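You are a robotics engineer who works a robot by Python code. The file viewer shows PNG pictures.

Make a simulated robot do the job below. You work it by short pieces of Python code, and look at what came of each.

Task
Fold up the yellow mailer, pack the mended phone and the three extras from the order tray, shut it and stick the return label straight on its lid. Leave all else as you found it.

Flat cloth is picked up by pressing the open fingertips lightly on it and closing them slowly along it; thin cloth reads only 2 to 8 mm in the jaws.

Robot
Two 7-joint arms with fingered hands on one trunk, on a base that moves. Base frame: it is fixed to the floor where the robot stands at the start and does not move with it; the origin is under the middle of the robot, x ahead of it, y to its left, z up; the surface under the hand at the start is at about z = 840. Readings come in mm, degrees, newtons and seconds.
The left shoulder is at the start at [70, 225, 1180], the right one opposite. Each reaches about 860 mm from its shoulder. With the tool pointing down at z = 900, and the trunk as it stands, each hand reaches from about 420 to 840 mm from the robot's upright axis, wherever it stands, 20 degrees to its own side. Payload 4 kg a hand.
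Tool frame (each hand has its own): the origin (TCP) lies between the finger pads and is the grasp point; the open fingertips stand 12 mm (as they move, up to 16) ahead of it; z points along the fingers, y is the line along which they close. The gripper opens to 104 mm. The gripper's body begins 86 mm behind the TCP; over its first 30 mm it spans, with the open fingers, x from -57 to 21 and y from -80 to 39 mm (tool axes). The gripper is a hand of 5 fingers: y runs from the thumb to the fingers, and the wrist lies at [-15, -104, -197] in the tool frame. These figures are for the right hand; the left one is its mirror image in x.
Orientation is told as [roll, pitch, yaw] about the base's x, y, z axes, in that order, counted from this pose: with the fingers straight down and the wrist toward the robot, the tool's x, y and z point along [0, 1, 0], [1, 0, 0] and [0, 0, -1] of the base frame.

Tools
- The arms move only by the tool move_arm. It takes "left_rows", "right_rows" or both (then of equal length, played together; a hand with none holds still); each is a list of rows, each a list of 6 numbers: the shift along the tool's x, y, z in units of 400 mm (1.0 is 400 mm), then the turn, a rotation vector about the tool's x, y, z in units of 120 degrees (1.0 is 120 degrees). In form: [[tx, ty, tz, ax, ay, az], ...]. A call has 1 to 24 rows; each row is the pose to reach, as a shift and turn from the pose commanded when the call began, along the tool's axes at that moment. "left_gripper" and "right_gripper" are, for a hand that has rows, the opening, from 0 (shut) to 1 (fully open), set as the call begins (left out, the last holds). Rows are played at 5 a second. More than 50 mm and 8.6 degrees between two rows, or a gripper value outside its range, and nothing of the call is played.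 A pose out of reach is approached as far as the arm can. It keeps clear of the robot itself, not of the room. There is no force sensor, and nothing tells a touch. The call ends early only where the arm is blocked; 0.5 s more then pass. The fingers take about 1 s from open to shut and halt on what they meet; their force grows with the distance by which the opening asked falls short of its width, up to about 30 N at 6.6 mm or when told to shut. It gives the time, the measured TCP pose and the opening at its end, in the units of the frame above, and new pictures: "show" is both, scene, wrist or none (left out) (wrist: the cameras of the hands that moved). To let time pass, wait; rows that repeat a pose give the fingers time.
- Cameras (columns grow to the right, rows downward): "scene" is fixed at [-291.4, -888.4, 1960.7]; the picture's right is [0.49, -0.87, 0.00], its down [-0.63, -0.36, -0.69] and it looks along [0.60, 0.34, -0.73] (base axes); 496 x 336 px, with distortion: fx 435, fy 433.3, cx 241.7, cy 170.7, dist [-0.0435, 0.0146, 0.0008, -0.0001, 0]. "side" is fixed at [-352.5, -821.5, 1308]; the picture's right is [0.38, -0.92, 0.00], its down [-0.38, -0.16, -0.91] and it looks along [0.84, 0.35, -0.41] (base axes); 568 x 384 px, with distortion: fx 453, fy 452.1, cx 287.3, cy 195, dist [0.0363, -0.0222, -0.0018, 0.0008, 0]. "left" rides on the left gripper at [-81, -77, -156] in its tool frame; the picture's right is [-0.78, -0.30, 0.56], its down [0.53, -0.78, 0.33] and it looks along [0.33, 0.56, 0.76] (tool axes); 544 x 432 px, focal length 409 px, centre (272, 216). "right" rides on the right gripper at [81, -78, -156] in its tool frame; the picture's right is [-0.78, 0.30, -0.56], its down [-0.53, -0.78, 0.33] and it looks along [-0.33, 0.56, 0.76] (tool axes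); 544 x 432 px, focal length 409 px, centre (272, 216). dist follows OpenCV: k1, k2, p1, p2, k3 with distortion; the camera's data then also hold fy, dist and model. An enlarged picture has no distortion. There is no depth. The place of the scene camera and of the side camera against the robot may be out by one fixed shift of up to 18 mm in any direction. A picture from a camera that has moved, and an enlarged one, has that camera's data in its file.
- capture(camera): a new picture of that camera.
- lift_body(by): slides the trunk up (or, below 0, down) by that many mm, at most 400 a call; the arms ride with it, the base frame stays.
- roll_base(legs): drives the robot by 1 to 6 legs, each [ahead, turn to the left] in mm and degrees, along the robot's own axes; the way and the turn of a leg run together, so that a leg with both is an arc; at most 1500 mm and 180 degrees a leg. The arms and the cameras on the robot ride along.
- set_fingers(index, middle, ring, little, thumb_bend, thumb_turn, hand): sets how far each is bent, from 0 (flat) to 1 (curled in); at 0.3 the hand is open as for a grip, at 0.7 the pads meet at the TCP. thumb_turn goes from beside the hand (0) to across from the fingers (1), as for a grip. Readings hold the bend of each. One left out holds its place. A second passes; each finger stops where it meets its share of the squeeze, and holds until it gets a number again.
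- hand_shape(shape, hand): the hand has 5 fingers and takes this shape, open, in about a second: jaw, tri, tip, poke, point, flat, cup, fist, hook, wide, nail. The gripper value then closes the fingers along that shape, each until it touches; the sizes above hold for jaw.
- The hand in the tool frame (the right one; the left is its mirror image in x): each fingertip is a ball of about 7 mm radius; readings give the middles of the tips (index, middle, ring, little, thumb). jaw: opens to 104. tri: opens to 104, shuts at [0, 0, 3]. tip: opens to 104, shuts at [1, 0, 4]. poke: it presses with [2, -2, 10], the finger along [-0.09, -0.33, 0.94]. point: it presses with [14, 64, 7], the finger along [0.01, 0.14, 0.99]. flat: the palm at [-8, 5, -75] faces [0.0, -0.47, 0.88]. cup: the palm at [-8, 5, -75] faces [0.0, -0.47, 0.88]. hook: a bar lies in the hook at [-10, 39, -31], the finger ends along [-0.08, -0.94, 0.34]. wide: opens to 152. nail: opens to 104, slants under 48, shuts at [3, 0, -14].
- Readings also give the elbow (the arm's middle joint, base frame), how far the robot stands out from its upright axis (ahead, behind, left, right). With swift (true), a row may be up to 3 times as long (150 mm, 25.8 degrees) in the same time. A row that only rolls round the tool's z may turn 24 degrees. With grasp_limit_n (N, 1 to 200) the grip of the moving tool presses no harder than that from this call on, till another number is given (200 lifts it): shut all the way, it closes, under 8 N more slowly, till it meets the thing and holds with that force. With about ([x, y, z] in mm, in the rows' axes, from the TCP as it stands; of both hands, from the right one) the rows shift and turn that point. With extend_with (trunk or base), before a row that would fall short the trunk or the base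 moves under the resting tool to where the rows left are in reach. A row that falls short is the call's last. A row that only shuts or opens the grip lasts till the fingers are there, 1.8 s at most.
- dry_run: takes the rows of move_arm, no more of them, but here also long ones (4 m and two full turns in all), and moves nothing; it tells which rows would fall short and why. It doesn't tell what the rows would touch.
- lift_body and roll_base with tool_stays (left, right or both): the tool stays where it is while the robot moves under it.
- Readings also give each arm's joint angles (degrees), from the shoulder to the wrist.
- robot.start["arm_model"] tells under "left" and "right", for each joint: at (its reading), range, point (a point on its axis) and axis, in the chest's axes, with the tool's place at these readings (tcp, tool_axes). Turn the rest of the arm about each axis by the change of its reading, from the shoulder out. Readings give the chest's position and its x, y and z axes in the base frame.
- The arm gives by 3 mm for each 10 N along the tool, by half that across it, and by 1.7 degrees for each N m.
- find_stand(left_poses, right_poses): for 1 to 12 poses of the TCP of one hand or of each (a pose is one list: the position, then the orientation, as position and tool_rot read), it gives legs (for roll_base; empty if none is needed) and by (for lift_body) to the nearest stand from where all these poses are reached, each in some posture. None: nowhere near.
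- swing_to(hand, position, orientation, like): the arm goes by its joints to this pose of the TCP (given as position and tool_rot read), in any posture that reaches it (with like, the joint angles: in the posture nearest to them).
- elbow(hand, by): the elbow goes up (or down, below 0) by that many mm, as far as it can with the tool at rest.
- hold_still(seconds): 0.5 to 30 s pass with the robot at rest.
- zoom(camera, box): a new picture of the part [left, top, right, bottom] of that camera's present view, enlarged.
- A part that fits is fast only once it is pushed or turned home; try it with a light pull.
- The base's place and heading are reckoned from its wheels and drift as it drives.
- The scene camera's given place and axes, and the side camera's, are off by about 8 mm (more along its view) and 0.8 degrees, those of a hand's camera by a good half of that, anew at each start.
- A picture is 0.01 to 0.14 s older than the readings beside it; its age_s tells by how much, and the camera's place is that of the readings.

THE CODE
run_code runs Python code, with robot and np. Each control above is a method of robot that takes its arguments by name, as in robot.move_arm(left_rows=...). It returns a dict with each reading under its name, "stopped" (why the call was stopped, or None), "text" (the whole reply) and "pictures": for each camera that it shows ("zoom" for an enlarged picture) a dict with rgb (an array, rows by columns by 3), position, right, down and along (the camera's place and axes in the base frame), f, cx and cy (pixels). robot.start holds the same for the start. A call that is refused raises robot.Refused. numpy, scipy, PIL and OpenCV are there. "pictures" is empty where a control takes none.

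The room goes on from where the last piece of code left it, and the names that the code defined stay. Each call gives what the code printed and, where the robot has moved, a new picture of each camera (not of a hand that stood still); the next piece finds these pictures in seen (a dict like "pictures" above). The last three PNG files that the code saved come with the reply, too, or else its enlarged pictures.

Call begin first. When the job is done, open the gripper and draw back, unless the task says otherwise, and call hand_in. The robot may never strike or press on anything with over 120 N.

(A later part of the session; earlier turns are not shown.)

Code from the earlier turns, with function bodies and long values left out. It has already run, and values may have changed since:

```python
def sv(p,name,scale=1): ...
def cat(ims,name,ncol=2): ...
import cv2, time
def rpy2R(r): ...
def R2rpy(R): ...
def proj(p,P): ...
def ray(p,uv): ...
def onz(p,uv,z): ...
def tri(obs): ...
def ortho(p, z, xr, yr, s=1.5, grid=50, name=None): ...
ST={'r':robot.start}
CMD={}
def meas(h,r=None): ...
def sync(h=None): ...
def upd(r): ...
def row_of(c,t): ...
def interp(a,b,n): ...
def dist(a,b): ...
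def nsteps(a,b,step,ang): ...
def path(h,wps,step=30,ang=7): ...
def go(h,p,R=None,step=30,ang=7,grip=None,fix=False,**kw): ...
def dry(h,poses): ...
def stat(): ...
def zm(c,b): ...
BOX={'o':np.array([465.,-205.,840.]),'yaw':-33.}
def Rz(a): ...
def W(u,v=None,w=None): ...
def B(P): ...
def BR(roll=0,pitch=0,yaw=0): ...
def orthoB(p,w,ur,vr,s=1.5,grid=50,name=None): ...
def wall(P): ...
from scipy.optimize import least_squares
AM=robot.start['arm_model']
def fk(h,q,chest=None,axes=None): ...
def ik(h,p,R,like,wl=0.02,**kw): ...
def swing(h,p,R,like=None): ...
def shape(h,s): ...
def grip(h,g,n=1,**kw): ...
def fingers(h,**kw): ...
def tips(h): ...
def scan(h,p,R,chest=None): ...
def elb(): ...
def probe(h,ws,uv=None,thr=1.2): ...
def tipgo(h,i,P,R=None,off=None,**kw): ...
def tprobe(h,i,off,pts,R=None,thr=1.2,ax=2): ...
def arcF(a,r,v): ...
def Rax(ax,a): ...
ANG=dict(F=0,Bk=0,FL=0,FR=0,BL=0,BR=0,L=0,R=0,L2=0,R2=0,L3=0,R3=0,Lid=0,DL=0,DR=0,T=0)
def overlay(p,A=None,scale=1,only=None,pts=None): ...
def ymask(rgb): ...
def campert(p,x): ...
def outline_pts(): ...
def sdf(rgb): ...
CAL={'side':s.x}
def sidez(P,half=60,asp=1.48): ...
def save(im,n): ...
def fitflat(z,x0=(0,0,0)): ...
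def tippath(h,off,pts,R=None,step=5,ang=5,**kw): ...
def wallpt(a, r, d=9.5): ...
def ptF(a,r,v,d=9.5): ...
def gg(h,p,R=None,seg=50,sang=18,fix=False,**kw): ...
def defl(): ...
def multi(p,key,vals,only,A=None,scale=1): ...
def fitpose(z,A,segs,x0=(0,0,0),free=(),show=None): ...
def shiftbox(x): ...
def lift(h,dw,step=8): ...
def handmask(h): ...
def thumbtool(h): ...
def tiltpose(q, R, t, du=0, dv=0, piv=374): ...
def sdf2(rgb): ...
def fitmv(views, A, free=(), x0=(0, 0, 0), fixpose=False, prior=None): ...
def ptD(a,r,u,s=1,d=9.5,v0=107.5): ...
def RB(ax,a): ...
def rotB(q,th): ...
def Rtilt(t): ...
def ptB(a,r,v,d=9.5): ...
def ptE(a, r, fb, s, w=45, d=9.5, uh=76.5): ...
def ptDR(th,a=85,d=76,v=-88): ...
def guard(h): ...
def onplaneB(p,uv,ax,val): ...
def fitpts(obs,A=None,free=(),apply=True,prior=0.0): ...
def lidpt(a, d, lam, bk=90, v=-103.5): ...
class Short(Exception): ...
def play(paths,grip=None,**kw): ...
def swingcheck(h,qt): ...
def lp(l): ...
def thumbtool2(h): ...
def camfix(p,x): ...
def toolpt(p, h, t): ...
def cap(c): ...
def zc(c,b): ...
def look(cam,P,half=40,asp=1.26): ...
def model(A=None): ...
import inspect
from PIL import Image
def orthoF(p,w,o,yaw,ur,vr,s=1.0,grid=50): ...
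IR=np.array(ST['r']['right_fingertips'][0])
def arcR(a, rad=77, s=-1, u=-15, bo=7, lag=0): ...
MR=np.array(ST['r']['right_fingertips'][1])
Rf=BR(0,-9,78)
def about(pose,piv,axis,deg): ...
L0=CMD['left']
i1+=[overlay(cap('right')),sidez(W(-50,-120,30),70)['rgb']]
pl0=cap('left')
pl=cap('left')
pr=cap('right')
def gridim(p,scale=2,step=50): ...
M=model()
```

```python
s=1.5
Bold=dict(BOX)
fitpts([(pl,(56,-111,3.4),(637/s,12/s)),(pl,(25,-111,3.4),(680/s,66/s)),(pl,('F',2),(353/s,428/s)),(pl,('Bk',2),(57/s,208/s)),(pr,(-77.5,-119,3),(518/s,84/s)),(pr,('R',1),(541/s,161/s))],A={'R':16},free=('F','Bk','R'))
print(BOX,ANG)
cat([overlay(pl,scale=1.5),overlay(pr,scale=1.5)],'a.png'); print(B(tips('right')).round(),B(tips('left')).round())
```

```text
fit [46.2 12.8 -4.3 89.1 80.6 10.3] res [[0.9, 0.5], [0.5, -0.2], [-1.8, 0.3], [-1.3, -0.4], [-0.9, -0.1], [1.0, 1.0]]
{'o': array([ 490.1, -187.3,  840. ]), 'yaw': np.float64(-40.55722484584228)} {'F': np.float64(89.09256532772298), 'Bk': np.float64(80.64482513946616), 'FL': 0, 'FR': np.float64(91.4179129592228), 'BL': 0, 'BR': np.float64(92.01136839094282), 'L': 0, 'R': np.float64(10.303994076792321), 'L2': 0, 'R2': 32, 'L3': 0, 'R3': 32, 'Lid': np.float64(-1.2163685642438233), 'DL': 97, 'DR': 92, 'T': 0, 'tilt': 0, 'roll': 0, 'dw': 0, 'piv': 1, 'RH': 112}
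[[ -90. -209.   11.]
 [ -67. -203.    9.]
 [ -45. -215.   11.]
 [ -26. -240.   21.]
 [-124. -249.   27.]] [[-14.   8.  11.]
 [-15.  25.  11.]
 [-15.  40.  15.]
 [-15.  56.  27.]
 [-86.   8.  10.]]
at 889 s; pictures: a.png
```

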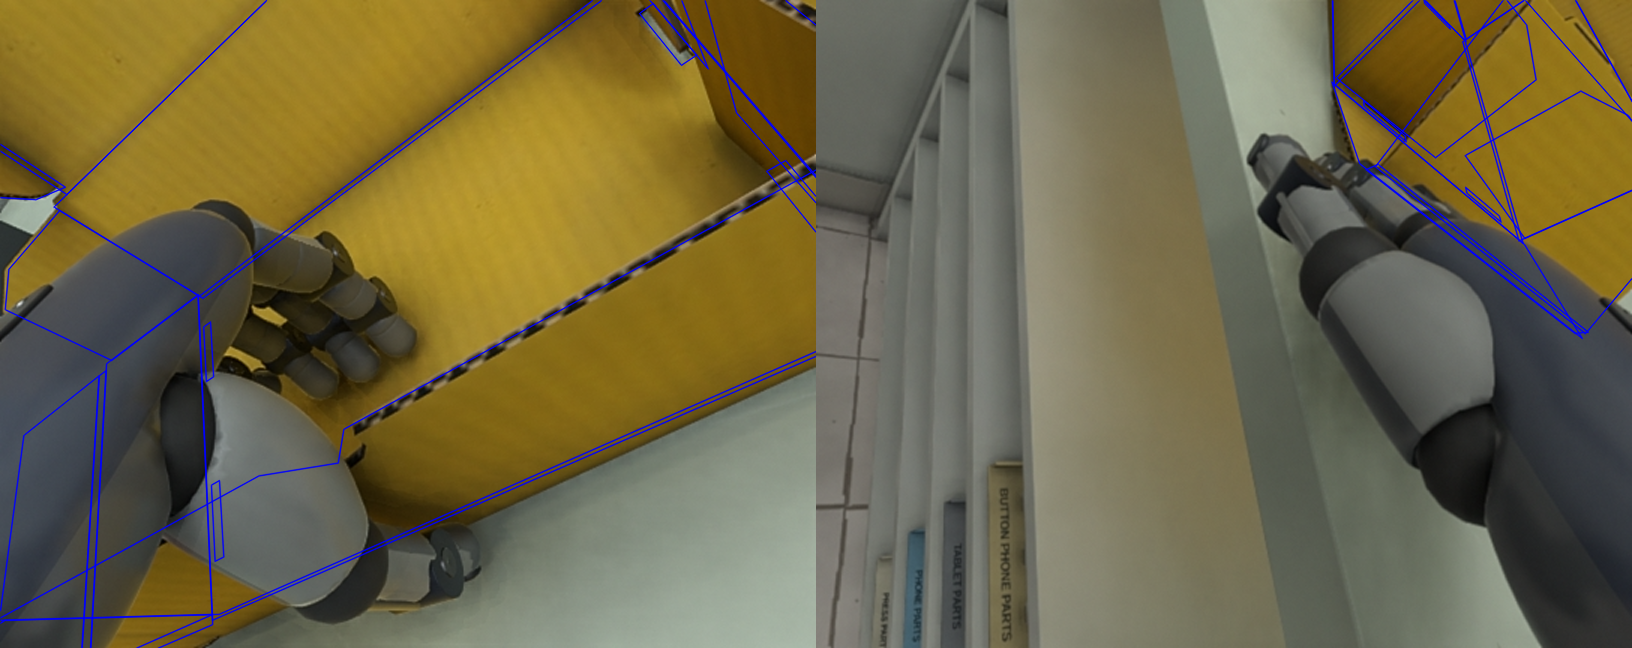

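```python
sync('right'); Rf=BR(0,-9,82)
tippath('right',MR,[(-67,-192,8),(-62,-180,8.5)],Rf,step=4)
print(B(tips('right')).round(1),defl())
upd(robot.elbow(hand='right',by=60))
pr=cap('right'); pl=cap('left'); sc=look('scene',W(0,0,80),85,1.476)
cat([overlay(pr,{'R':20}),multi(pl,'Bk',[72,80],['Bk','BR','BL','DL']),sc['rgb'],sidez(W(0,200,0),70)['rgb']],'a.png')
```

```text
[[ -86.9 -187.2   11.2]
 [ -63.  -179.    10.9]
 [ -41.9 -192.8   11.1]
 [ -23.  -218.9   20.7]
 [-121.4 -226.9   27.3]] [array([-0.5, -0.5,  7.9]), array([-0.2, -0.4, -0.4])]
at 892 s; pictures: scene, right, side, a.png
```

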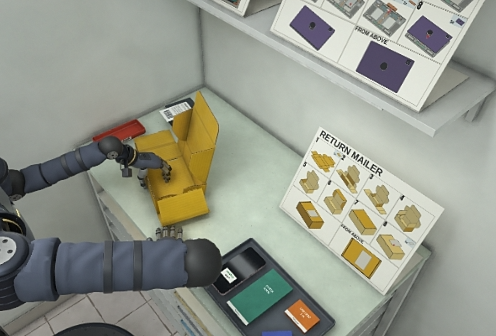

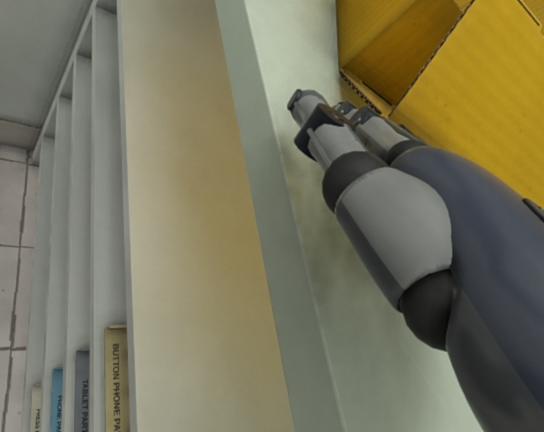

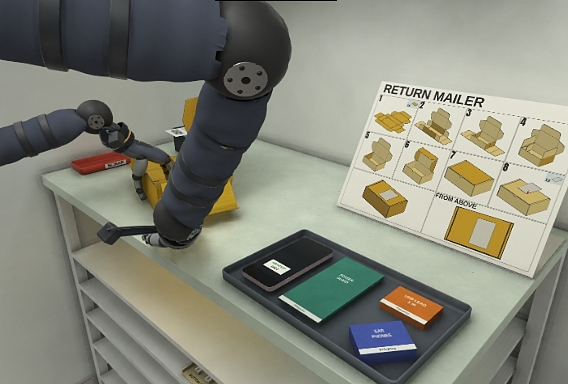

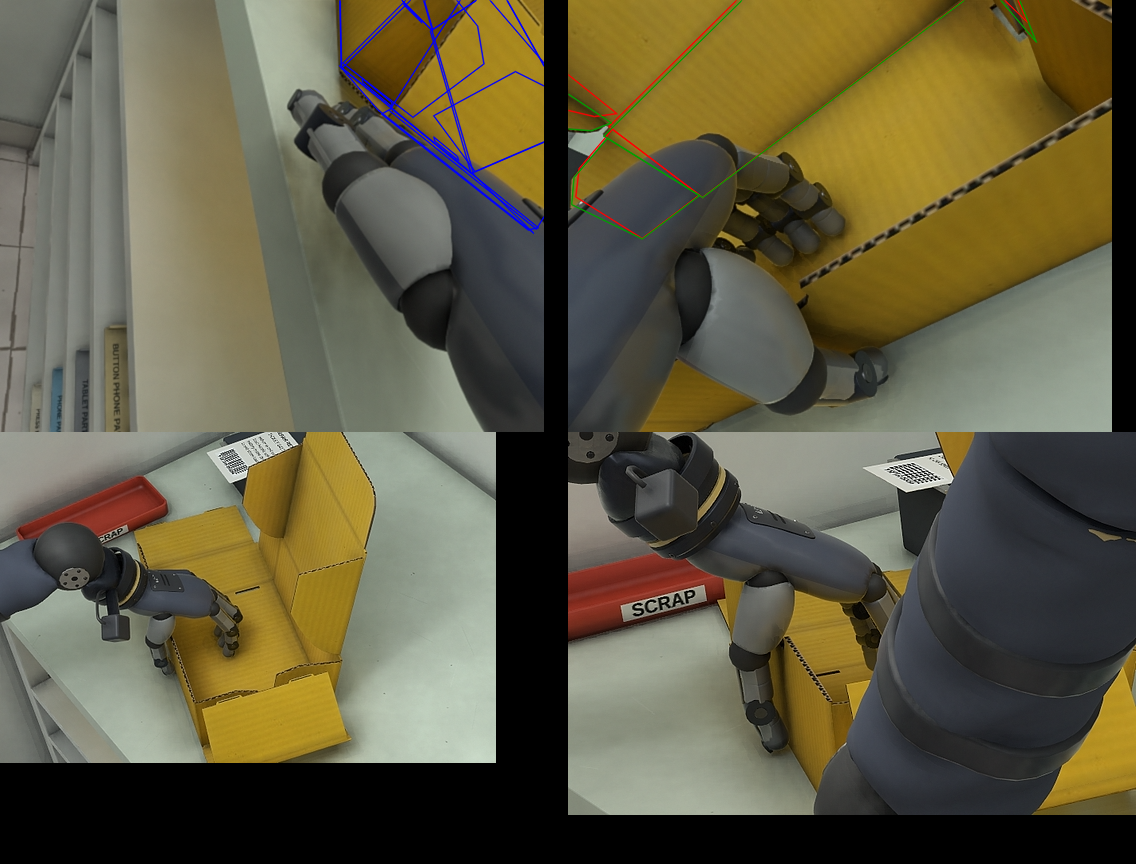

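```python
sc=look('scene',W(40,-90,90),55,1.476)
im=cv2.resize(sc['rgb'],None,fx=2.5,fy=2.5,interpolation=cv2.INTER_CUBIC)
Image.fromarray(im).save('a.png')
Image.fromarray(overlay(sc,{'R':20,'Bk':76},scale=2.5)).save('b.png')
print(sc['rgb'].shape)
```

```text
(331, 496, 3)
at 892 s; pictures: a.png, b.png
```

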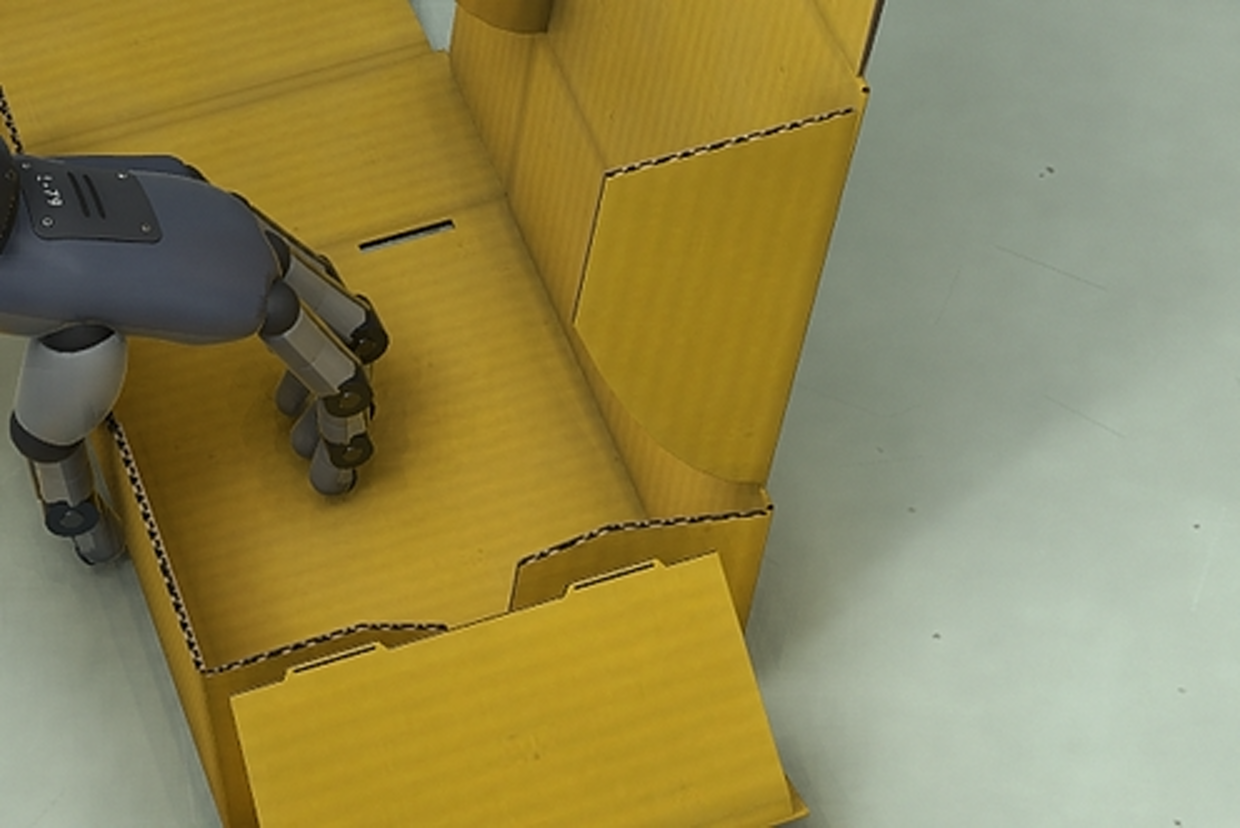

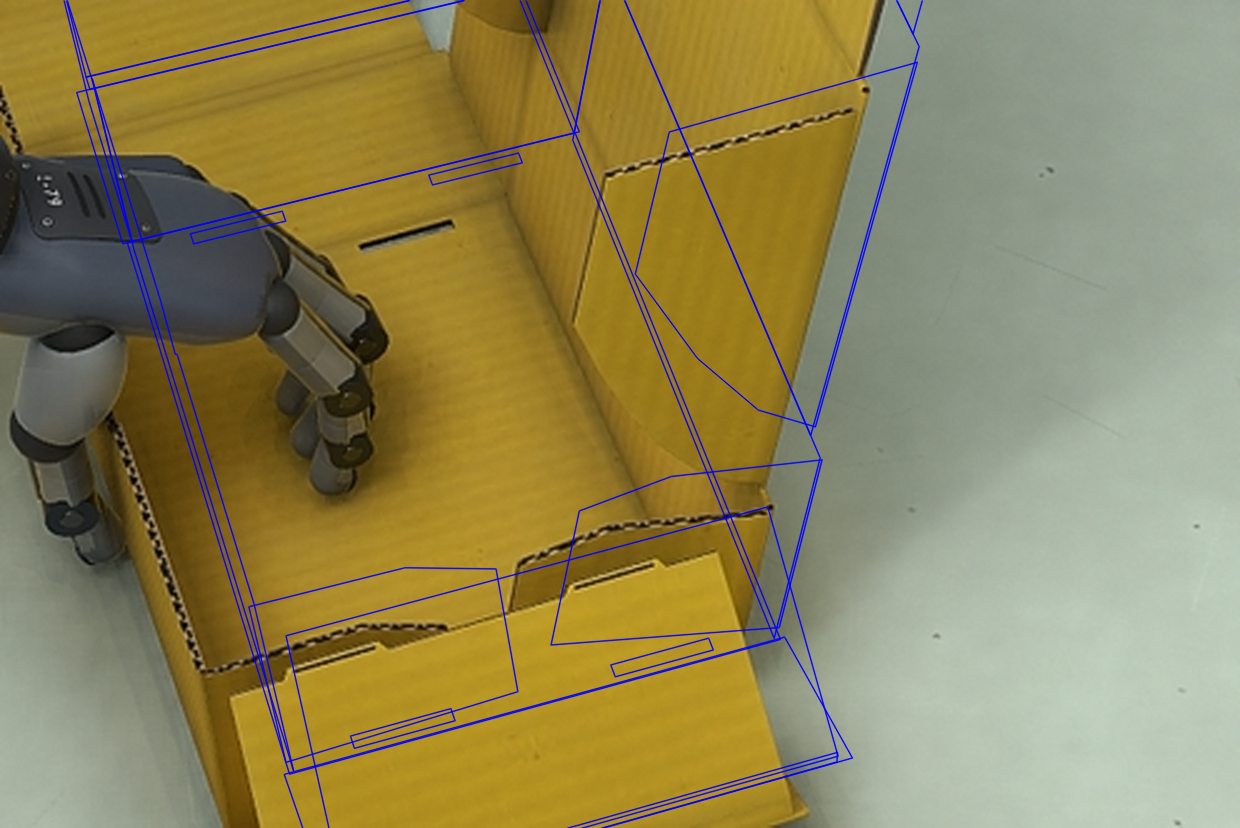

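```python
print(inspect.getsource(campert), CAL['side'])
s=2.5; TLt=B(tips('left'))
obs=[((56,113.5,3.4),(454,224)),((25,113.5,3.4),(360,248)),(('F',1),(203,670)),(('FR',3),(362,625)),(('FR',2),(446,627)),(('BR',4),(770,510)),(('BR',3),(607,527)),(('BR',2),(518,564)),
(('DR',5),(855,109)),(('DR',4),(607,175)),(('R3',1),(231,696)),(('R3',2),(717,552)),(('R',2),(808,813)),(tuple(TLt[4]),(100,545)),(tuple(TLt[0]),(334,475)),((75,119,3.4),(505,195))]
free=['Bk','R','RH','Lid','DR','BR','FR','F']
def f(x):
    p=campert(sc,x[:6]); M=model({**ANG,**dict(zip(free,x[6:]))}); out=[]
    for key,uv in obs:
        P=M[key[0]][key[1]] if isinstance(key[0],str) else np.array(key,float)
        out.append((proj(p,W(P))-np.array(uv)/s)*0.9)
    return np.concatenate(out+[x[:3]/15,x[3:6]/1.0,(x[6:]-x0[6:])/np.array([20,20,20,2,3,3,3,3])])
x0=np.array([0,0,0,0,0,0,76,20,112,-1,92,92,92,88.])
r=least_squares(f,x0,loss='soft_l1'); print(r.x.round(1),r.fun[:2*len(obs)].reshape(-1,2).round(1).tolist())
Image.fromarray(overlay(campert(sc,r.x[:6]),dict(zip(free,r.x[6:])),scale=2.5)).save('b.png'); xs=r.x
```

```text
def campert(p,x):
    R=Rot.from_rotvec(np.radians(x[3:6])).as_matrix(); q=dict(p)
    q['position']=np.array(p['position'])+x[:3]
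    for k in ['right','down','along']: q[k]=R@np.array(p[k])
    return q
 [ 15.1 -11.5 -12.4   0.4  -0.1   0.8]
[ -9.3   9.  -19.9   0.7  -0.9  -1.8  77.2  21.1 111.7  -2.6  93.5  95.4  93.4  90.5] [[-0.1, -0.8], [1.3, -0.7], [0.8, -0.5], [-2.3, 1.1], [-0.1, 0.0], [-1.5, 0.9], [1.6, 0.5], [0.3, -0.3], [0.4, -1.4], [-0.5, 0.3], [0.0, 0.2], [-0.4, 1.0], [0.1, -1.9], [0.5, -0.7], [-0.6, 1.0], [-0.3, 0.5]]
at 892 s; pictures: b.png
```

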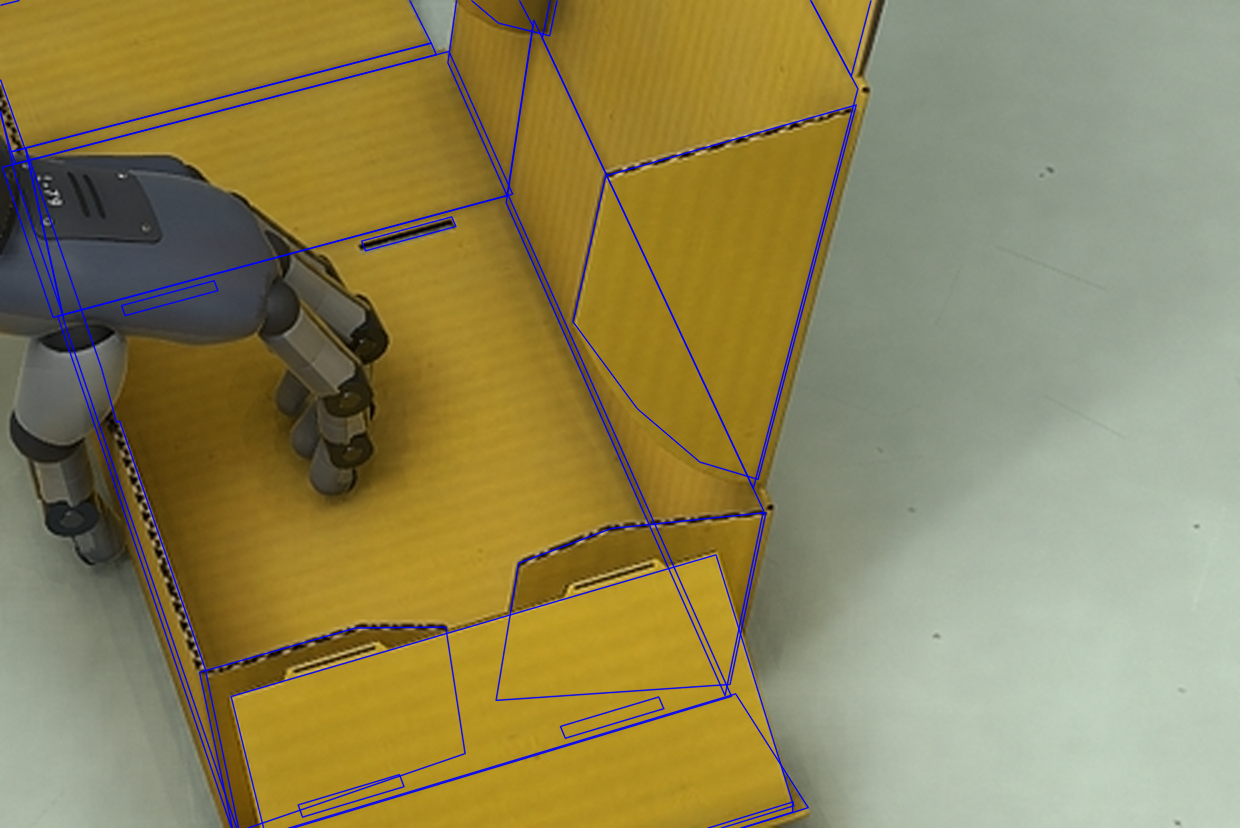

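```python
CAL['scene']=xs[:6].copy(); ANG.update(dict(zip(free,xs[6:])))
M=model(); print(M['DR'].round(),M['BR'].round())
ims=[]
for aa in ([(26,-58),(31,-52),(36,-46)],[(42,-42),(48,-40)]):
    tippath('right',MR,[ptD(a,60,u,-1,v0=119) for a,u in aa],Rf,step=4)
    sc=look('scene',W(20,-100,70),50,1.476); pl=cap('left')
    ims+=[overlay(sc,{'R':aa[-1][0]},only=['R3','R','DR','BR'],scale=1.5),cv2.resize(pl['rgb'],None,fx=1.15,fy=1.15)]; print(defl())
cat(ims,'a.png')
```

```text
[[  94. -106.   79.]
 [  78. -105.   92.]
 [  61. -103.  120.]
 [  46. -102.  159.]
 [  61. -102.  210.]
 [ 132. -106.  215.]] [[  77. -116.    5.]
 [   7. -109.   21.]
 [  20. -109.   76.]
 [  48. -111.   82.]
 [  93. -116.   75.]]
[array([-0.7, -0.4,  8.2]), array([-1.7,  0.8,  1.4])]
[array([-0.2, -0.7,  7.7]), array([-0.3, -0. , -0.2])]
at 896 s; pictures: scene, right, side, a.png
```

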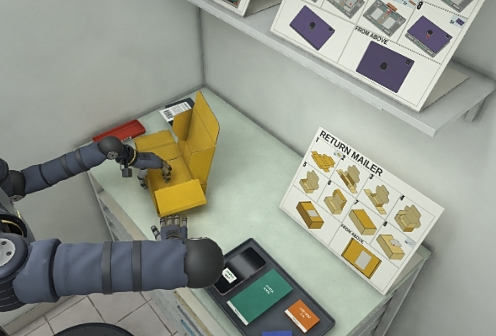

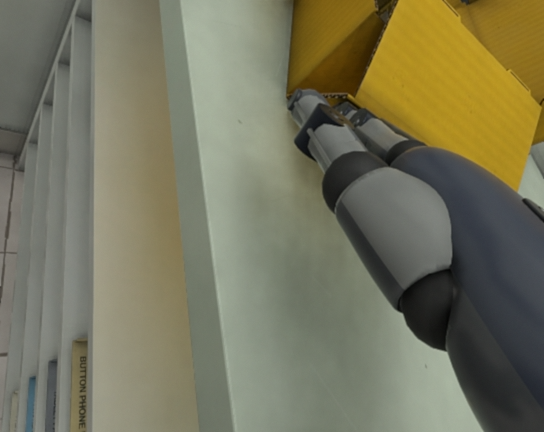

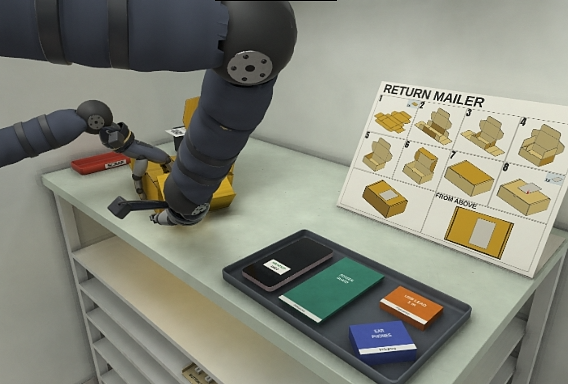

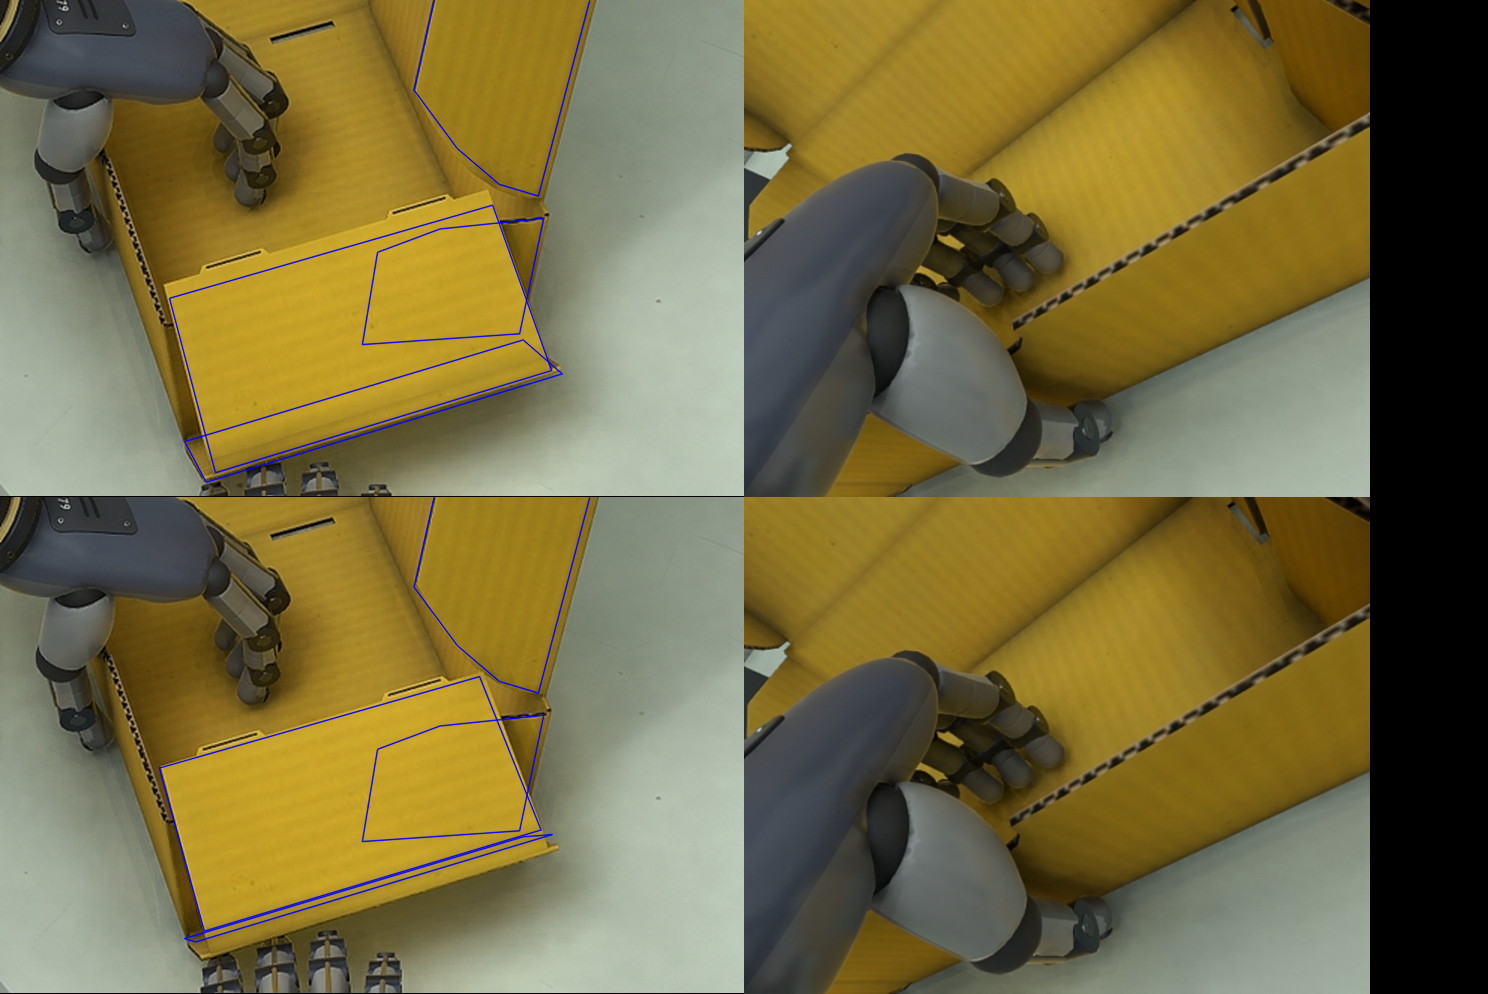

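```python
ims=[]
for aa in ([(55,-35),(61,-30),(67,-25)],[(74,-20),(81,-15)]):
    tippath('right',MR,[ptD(a,60,u,-1,v0=119,d=8.5) for a,u in aa],Rf,step=4)
    sc=look('scene',W(20,-100,70),50,1.476); pr=cap('right')
    ims+=[overlay(sc,{'R':aa[-1][0]},only=['R3','R','DR','BR'],scale=1.5),overlay(pr,{'R':aa[-1][0]},only=['R3','R','DR','BR'],scale=1.15)]; print(defl(),ST['r']['right_fingertips'][1])
cat(ims,'a.png')
```

```text
[array([-0.5,  1.9,  7.9]), array([0.5, 1.8, 1.9])] [-11.7, 110.0, -27.4]
[array([-0.3,  1.4,  7.7]), array([0.2, 0.6, 1.5])] [-10.7, 104.5, -16.8]
at 900 s; pictures: scene, right, side, a.png
```

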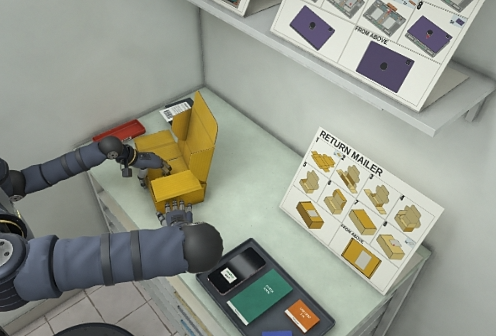

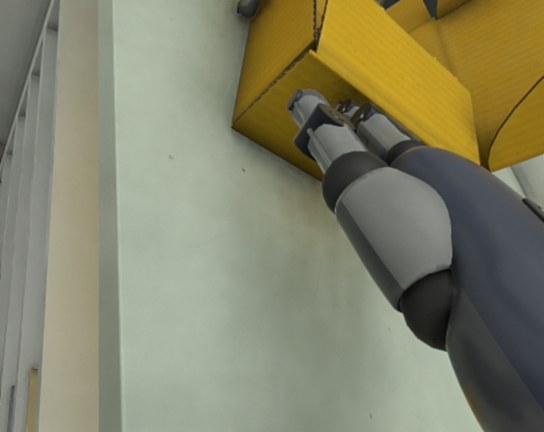

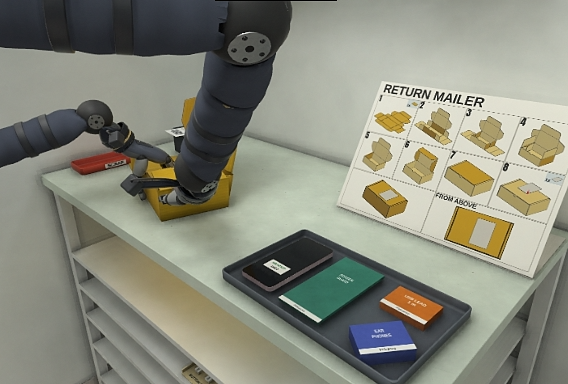

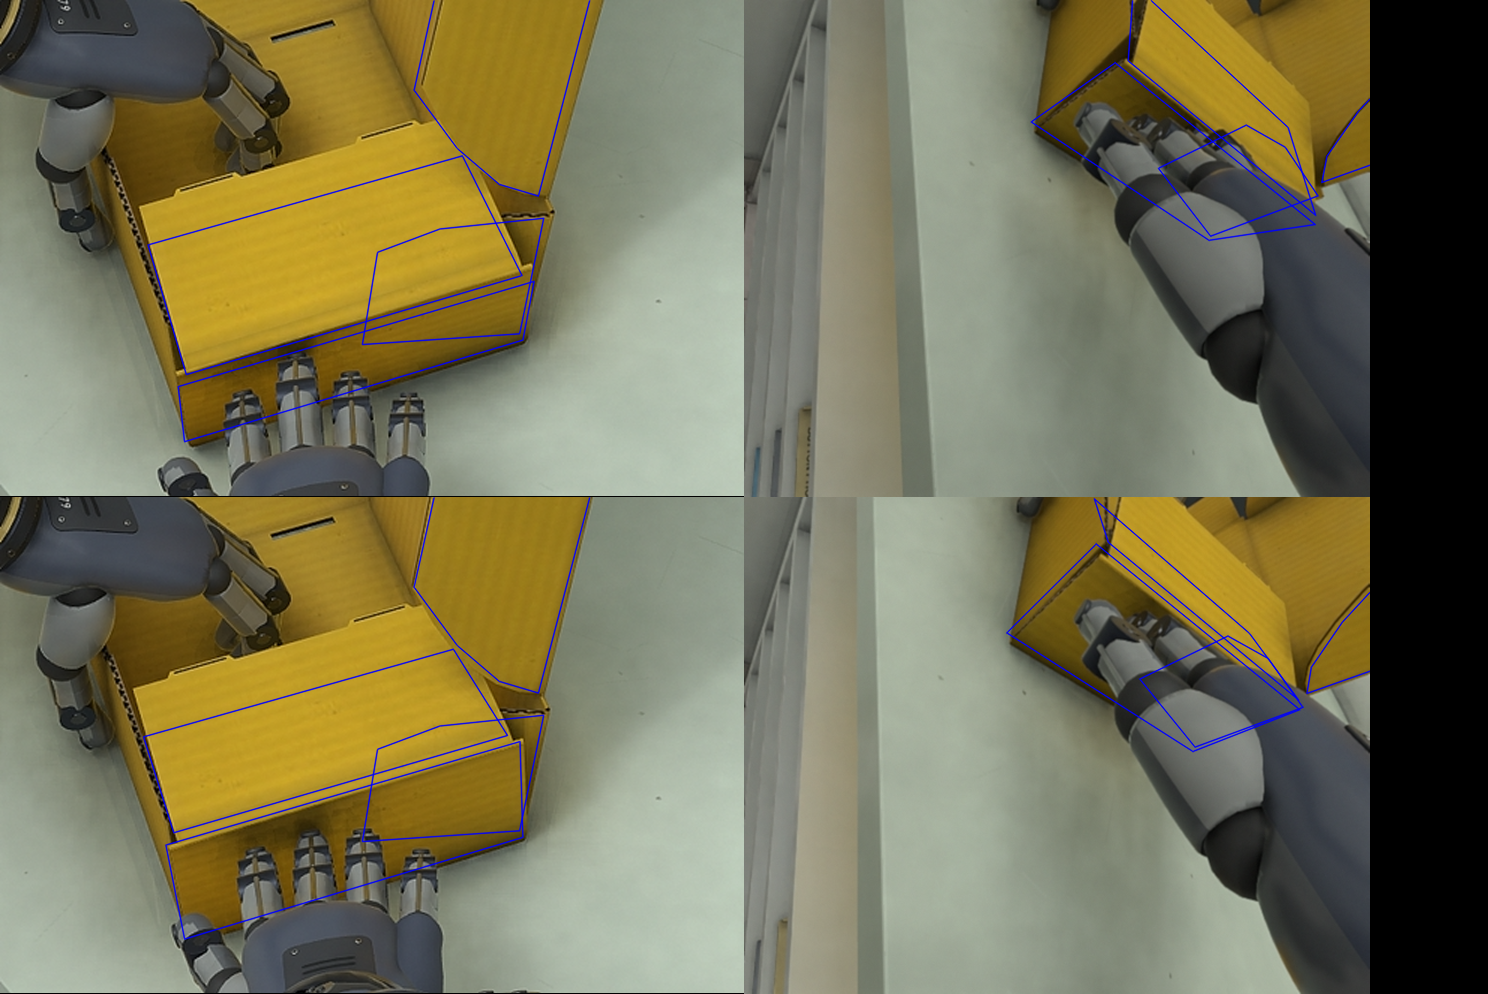

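```python
tippath('right',MR,[ptD(85,60,-15,-1,v0=119,d=8.5)],Rf,step=4)
upd(robot.hold_still(seconds=2))
tippath('right',MR,[ptD(a,58,-15,-1,v0=119,d=8.5) for a in (75,65,55,45)]+[(-15,-195,40),(-15,-215,60)],Rf,step=8)
sync('right'); lift('right',75,20)
shape('right','jaw'); grip('right',1,n=2)
sc=look('scene',W(20,-100,70),50,1.476); pr=cap('right')
cat([overlay(sc,{'R':52,'RH':100},only=['R3','R','DR','BR'],scale=1.5),overlay(pr,{'R':52,'RH':100},only=['R3','R','DR','BR'],scale=1.15)],'a.png'); stat()
```

```text
left [461.1, -146.7, 853.4] [0.5, -1.4, -36.1] w 57.4 j [11.0, 18.6, -17.3, 98.9, 17.1, -65.3, 6.1] elb [147.0, 126.9, 993.9] err [ 0.9 -0.1  6.9]
right [256.1, -398.7, 939.0] [-0.2, -9.1, 41.2] w 97.1 j [103.5, 43.9, -145.2, 114.8, -23.8, -5.6, 107.3] elb [8.5, -648.4, 1341.7] err [-0.9  1.6  0.1]
base [-112.1, -111.8, -22.2] chest [-112.9, -116.4, 1299.9] t 910.1
at 911 s; pictures: scene, right, side, a.png
```

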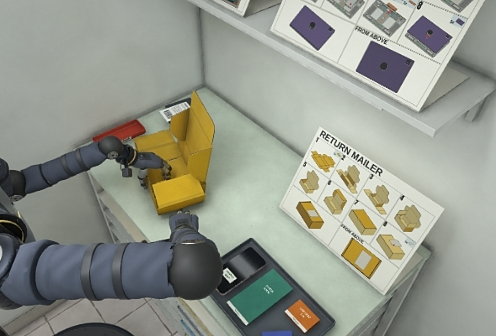

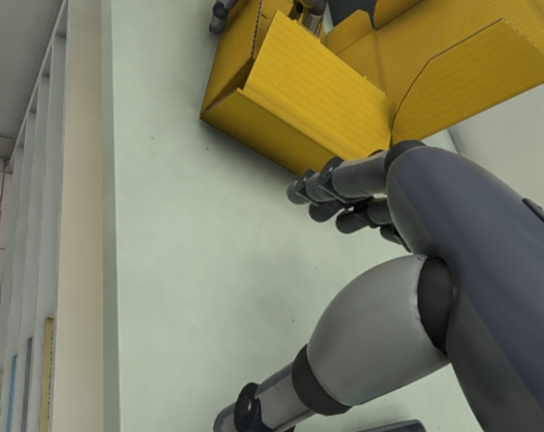

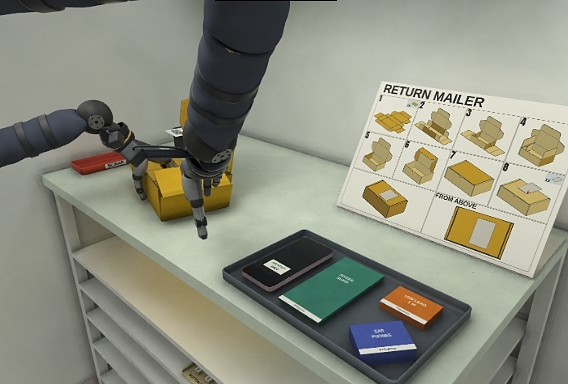

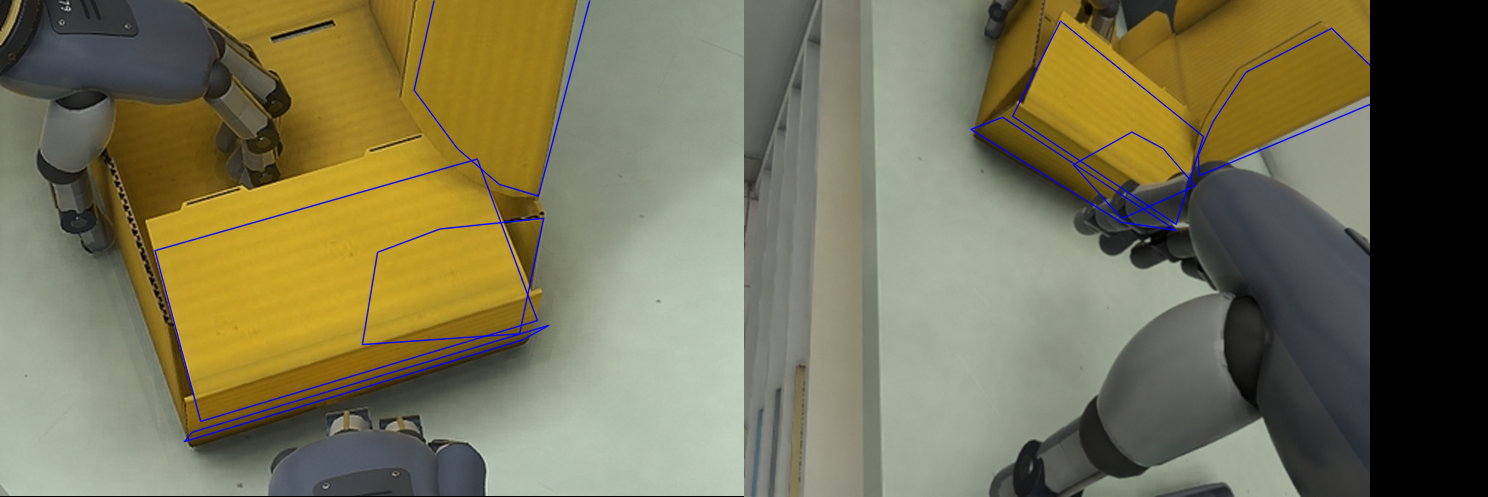

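```python
pr=cap('right'); g=pr['rgb'].astype(float).mean(2)
pts=[]
for row in (20,100,200,300,410):
    seg=g[row-3:row+4,90:140].mean(0); d=np.diff(seg); k=np.argmax(d); pts.append(onz(pr,(90+k+1,row+0.5),840.5))
pts=np.array(pts); print(pts.round(1))
dd=pts[0]-pts[-1]; yb=np.degrees(np.arctan2(dd[1],dd[0]))-90; print('bench yaw',yb)
def BN(P): return (np.asarray(P)-[445,-170,840])@Rz(-21)
def WB(u,v,w=0): return np.array([445,-170,840])+np.array([u,v,w],float)@Rz(-21).T
print(BN(pts).round(1), BN(BOX['o']), BN(ST['r']['chest position']))
print(BN(tips('left')).round())
```

```text
[[ 313.9 -129.5  840.5]
 [ 281.7 -213.4  840.5]
 [ 251.4 -295.3  840.5]
 [ 226.5 -359.3  840.5]
 [ 205.6 -415.8  840.5]]
bench yaw -20.726466774800002
[[-136.9   -9.2    0.5]
 [-136.9  -99.     0.5]
 [-135.8 -186.3    0.5]
 [-136.1 -255.     0.5]
 [-135.4 -315.2    0.5]] [48.3  0.   0. ] [-540.1 -149.9  459.9]
[[ 40.  12.  10.]
 [ 45.  29.  10.]
 [ 49.  44.  14.]
 [ 54.  58.  26.]
 [-29.  38.   9.]]
at 913 s; pictures: none, as the robot has not moved
```

```python
ML=MR*np.array([-1,1,1]); IL=IR*np.array([-1,1,1])
Bcur=dict(BOX); BOX['o']=WB(-15,-105); BOX['yaw']=12
def tp(q,R,off): return (W(*q)-R@off,R)
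PL=[tp((-30,300,5),BR(0,-9,-78),ML),tp((-20,144,44),BR(0,0,-80),ML),tp((95,174,35),BR(0,-25,-90),IL),tp((-90,174,35),BR(0,-25,-90),IL),(W(-45,112,25),BR(0,0,-90)),(W(-45,112,130),BR(0,0,-90))]
PR=[(W(0,20,7),BR(0,0,0)),(W(-78,35,58),BR(0,0,0)),(W(-78,35,130),BR(0,0,0))]
BOX.update(Bcur); PR.append((W(-78,35,58),BR(0,0,0))); PR.append((W(-78,35,130),BR(0,0,0)))
print(AM['left']['range'])
C0=np.array(ST['r']['chest position'])
for back in (0,120):
    C=C0+Rz(-22.2)@np.array([-back,0,0]); print('back',back)
    for h,PP,like in (('left',PL,[20,25,-25,100,40,-50,-20]),('right',PR,[20,35,-50,100,20,-60,30])):
        for p,R in PP:
            q,e=ik(h,p,R,like,chest=C); pts=fk(h,q,chest=C)[2]
            print(h,q.round(),round(e,1),'elb',BN(pts[3]).round(),'wrist',BN(pts[5]).round(),'wall',wall(pts[3]).round())
```

```text
[[-66.0, 170.0], [-23.0, 147.0], [-147.0, 147.0], [2.0, 144.0], [-164.0, 164.0], [-115.0, 115.0], [-172.0, 172.0]]
back 0
left [-18.  87. -54. 111.  61.  18. -15.] 0.0 elb [-457.  403.  426.] wrist [-368.  299.  147.] wall -14.0
left [-20.  49. -11. 125.  49. -53. -17.] 0.0 elb [-517.  320.  245.] wrist [-252.  161.  222.] wall 68.0
left [  2.  28.  10.  81.  88. -71. -82.] 0.0 elb [-434.  233.  172.] wrist [-134.  306.  143.] wall 156.0
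left [-30.  25.   8. 113.  85. -55. -76.] 0.0 elb [-595.  217.  192.] wrist [-289.  205.  143.] wall 171.0
left [  9.  34. -32. 113.  46. -64. -19.] 0.0 elb [-402.  250.  187.] wrist [-158.   60.  222.] wall 139.0
left [ 18.  37. -28. 124.  51. -79.  -9.] 0.0 elb [-363.  261.  208.] wrist [-158.   60.  327.] wall 127.0
right [ 33.   8. -59.  85.  16. -62.  26.] 0.0 elb [-289. -407.  188.] wrist [-105. -158.  204.] wall 796.0
right [ 27.  16. -59. 109.  14. -75.  31.] 0.0 elb [-320. -454.  179.] wrist [-179. -188.  255.] wall 843.0
right [ 34.  15. -57. 116.  20. -87.  32.] 0.0 elb [-287. -448.  198.] wrist [-179. -188.  327.] wall 837.0
right [ 59. -21. -90.  54.  23. -83. 100.] 19.7 elb [-214. -245.  306.] wrist [-124.   49.  256.] wall 634.0
right [ 69. -21. -90.  60.  32. -90. 100.] 14.5 elb [-192. -245.  352.] wrist [-121.   57.  328.] wall 634.0
back 120
left [-24.  34.  13. 100.  78. -56. -64.] 0.0 elb [-672.  268.  205.] wrist [-368.  299.  147.] wall 119.0
left [  6.  42. -21. 106.  55. -60. -23.] 0.0 elb [-534.  291.  214.] wrist [-252.  161.  222.] wall 97.0
left [ 28.  25.   3.  50.  83. -72. -90.] 0.0 elb [-423.  212.  206.] wrist [-134.  306.  143.] wall 177.0
left [ -7.  28.  -2.  97.  83. -56. -70.] 0.0 elb [-598.  229.  167.] wrist [-289.  205.  143.] wall 159.0
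left [ 26.  25. -32.  88.  52. -66. -31.] 0.0 elb [-434.  201.  194.] wrist [-158.   60.  222.] wall 188.0
left [ 33.  27. -30.  99.  55. -79. -21.] 0.0 elb [-405.  215.  220.] wrist [-158.   60.  327.] wall 174.0
right [ 46.  -2. -54.  52.  29. -49.  10.] 0.0 elb [-348. -348.  242.] wrist [-105. -158.  204.] wall 737.0
right [ 40.  11. -55.  85.  25. -65.  20.] 0.0 elb [-378. -422.  215.] wrist [-179. -188.  255.] wall 811.0
right [ 45.  11. -53.  92.  29. -75.  22.] 0.0 elb [-357. -425.  236.] wrist [-179. -188.  327.] wall 814.0
right [ 65. -21. -90.  37.  28. -61.  92.] 51.2 elb [-320. -242.  331.] wrist [-152.    7.  254.] wall 631.0
right [ 73. -21. -90.  41.  36. -69.  90.] 41.5 elb [-305. -243.  371.] wrist [-145.   20.  324.] wall 632.0
at 913 s; pictures: none, as the robot has not moved
```

```python
sync('right'); gg('right',WB(-110,-370,200),CMD['right'][1])
pP,RP=WB(-110,-420,210),rpy2R([0,0,5])
q,e=ik('right',pP,RP,[20,35,-50,110,20,-70,30]); print(q.round(),e); swingcheck('right',q)
swing('right',pP,RP,q); stat()
sync('left'); print(B(CMD['left'][0]))
go('left',W(-50,14,30),BR(0,0,2),step=6)
go('left',W(-66,14,42),BR(0,0,0),step=6)
go('left',W(-77,14,48),BR(0,0,0),step=6,fix=True)
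grip('left',0,n=2,grasp_limit_n=25)
pl=cap('left'); Image.fromarray(overlay(pl,scale=1.5)).save('a.png'); stat()
```

```text
[ 23.  72. -26. 131.  62. -65.  22.] 0.01585908927888146
tcp [ -24. -400.  201.] cam [-119. -489.  342.] wrist [ -29. -535.  379.] elb [-177. -799.  447.]
tcp [ -33. -396.  200.] cam [-126. -477.  348.] wrist [ -36. -524.  384.] elb [-175. -797.  433.]
tcp [ -37. -397.  200.] cam [-131. -467.  353.] wrist [ -43. -518.  388.] elb [-177. -797.  418.]
tcp [ -36. -402.  201.] cam [-134. -458.  357.] wrist [ -50. -516.  393.] elb [-181. -797.  402.]
tcp [ -30. -411.  203.] cam [-133. -452.  360.] wrist [ -57. -518.  398.] elb [-189. -799.  387.]
tcp [ -21. -427.  206.] cam [-129. -448.  363.] wrist [ -64. -524.  402.] elb [-200. -802.  374.]
tcp [  -9. -449.  210.] cam [-121. -448.  366.] wrist [ -71. -534.  407.] elb [-213. -806.  362.]
left [461.4, -146.6, 853.8] [0.5, -1.4, -35.9] w 57.4 j [10.8, 18.1, -16.9, 98.5, 16.8, -65.0, 5.7] elb [146.2, 124.0, 994.0] err [ 1.2 -0.   7.3]
right [191.7, -523.2, 1049.8] [0.0, -0.3, 5.0] w 97.1 j [21.6, 72.3, -26.3, 131.2, 61.7, -63.2, 22.5] elb [-196.4, -661.6, 1205.1] err [0. 0. 0.]
base [-112.1, -111.8, -22.2] chest [-113.4, -116.4, 1301.5] t 923.4
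[-48.3  12.3  13.8]
left [439.6, -127.7, 887.1] [-0.4, 0.4, -40.9] w 0.0 j [9.6, 22.7, -15.4, 106.7, 24.3, -72.0, 2.8] elb [150.2, 151.0, 1003.9] err [-1.1 -1.1 -0.9]
right [193.6, -522.5, 1049.8] [0.0, -0.3, 5.0] w 97.1 j [21.7, 72.3, -26.3, 131.3, 61.7, -63.2, 22.4] elb [-196.4, -661.6, 1205.1] err [1.9 0.7 0. ]
base [-112.1, -111.8, -22.2] chest [-112.3, -116.8, 1301.1] t 930.6
at 931 s; pictures: scene, right, left, side, a.png
```

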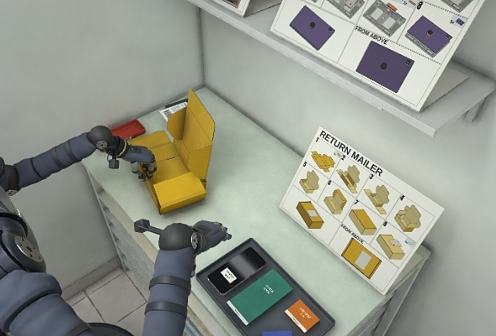

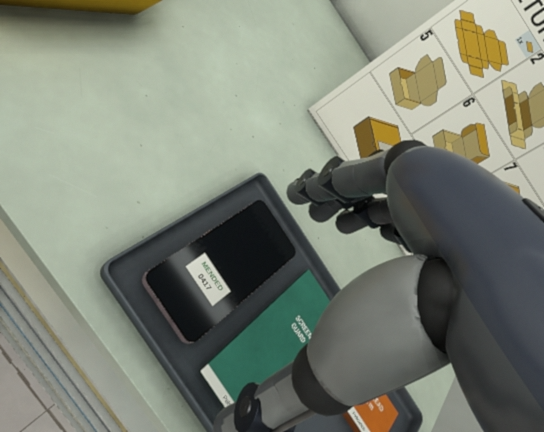

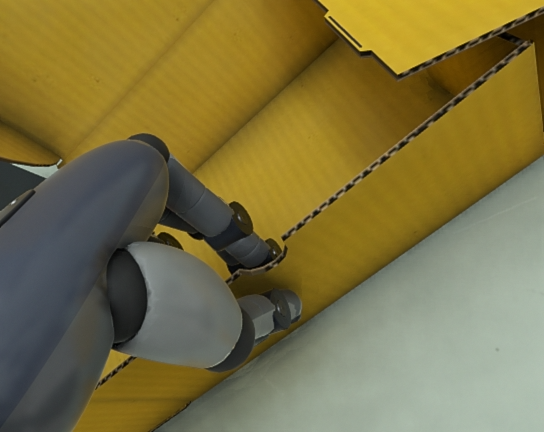

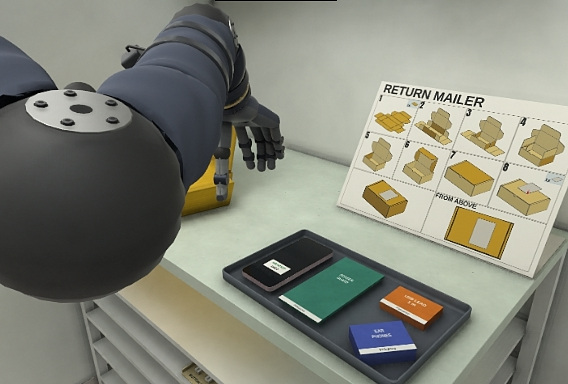

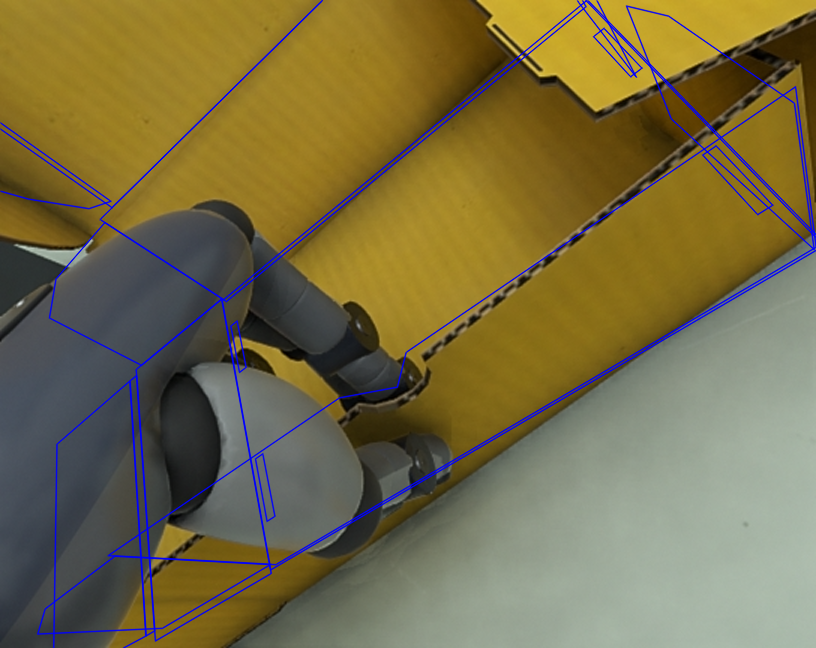

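```python
s=1.5
fitpts([(pl,('F',1),(799/s,63/s)),(pl,('F',2),(425/s,357/s)),(pl,('Bk',2),(82/s,252/s))],A={'F':89,'Bk':81})
def carry(h,o,yaw,step=15,ang=4,dw=0):
    rel=(B(CMD[h][0]),Rz(-BOX['yaw'])@CMD[h][1]); o0,y0=BOX['o'].copy(),BOX['yaw']
    n=int(max(np.linalg.norm(np.array(o)-o0)/step,abs(yaw-y0)/ang,1))+1; ps=[]
    for t in np.linspace(0,1,n+1)[1:]:
        oo=o0+(np.array(o)-o0)*t; yy=y0+(yaw-y0)*t
        ps.append((oo+Rz(yy)@rel[0]+[0,0,dw],Rz(yy)@rel[1]))
    play({h:ps}); BOX['o']=np.array(o,float); BOX['yaw']=yaw
print(BN(BOX['o']),BOX['yaw'])
carry('left',WB(42,-100),BOX['yaw'],dw=1.5)
i1=look('scene',WB(30,60,30),110,1.476)['rgb']
carry('left',WB(10,-105),-10)
carry('left',WB(-12,-105),8)
i2=look('scene',WB(30,-30,30),110,1.476)
pl=cap('left'); cat([i1,overlay(i2),overlay(pl)],'a.png',3); stat()
```

```text
fit [-2.8  2.   4.4] res [[-0.1, 0.1], [-0.8, -0.4], [3.2, 0.8]]
[46.4  2.8  0. ] -36.1226889880503
left [320.3, -256.8, 890.3] [-0.1, 0.0, 3.2] w 0.0 j [12.9, 1.7, -45.3, 105.9, -24.7, -99.7, 63.8] elb [116.3, 28.8, 983.7] err [-1.1 -0.5  0.8]
right [193.5, -522.7, 1049.6] [0.0, -0.3, 5.0] w 97.1 j [21.8, 72.3, -26.3, 131.3, 61.8, -63.3, 22.4] elb [-195.0, -661.7, 1208.5] err [ 1.8  0.5 -0.2]
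base [-112.1, -111.8, -22.2] chest [-111.6, -117.0, 1300.8] t 938.0
at 938 s; pictures: scene, left, side, a.png
```

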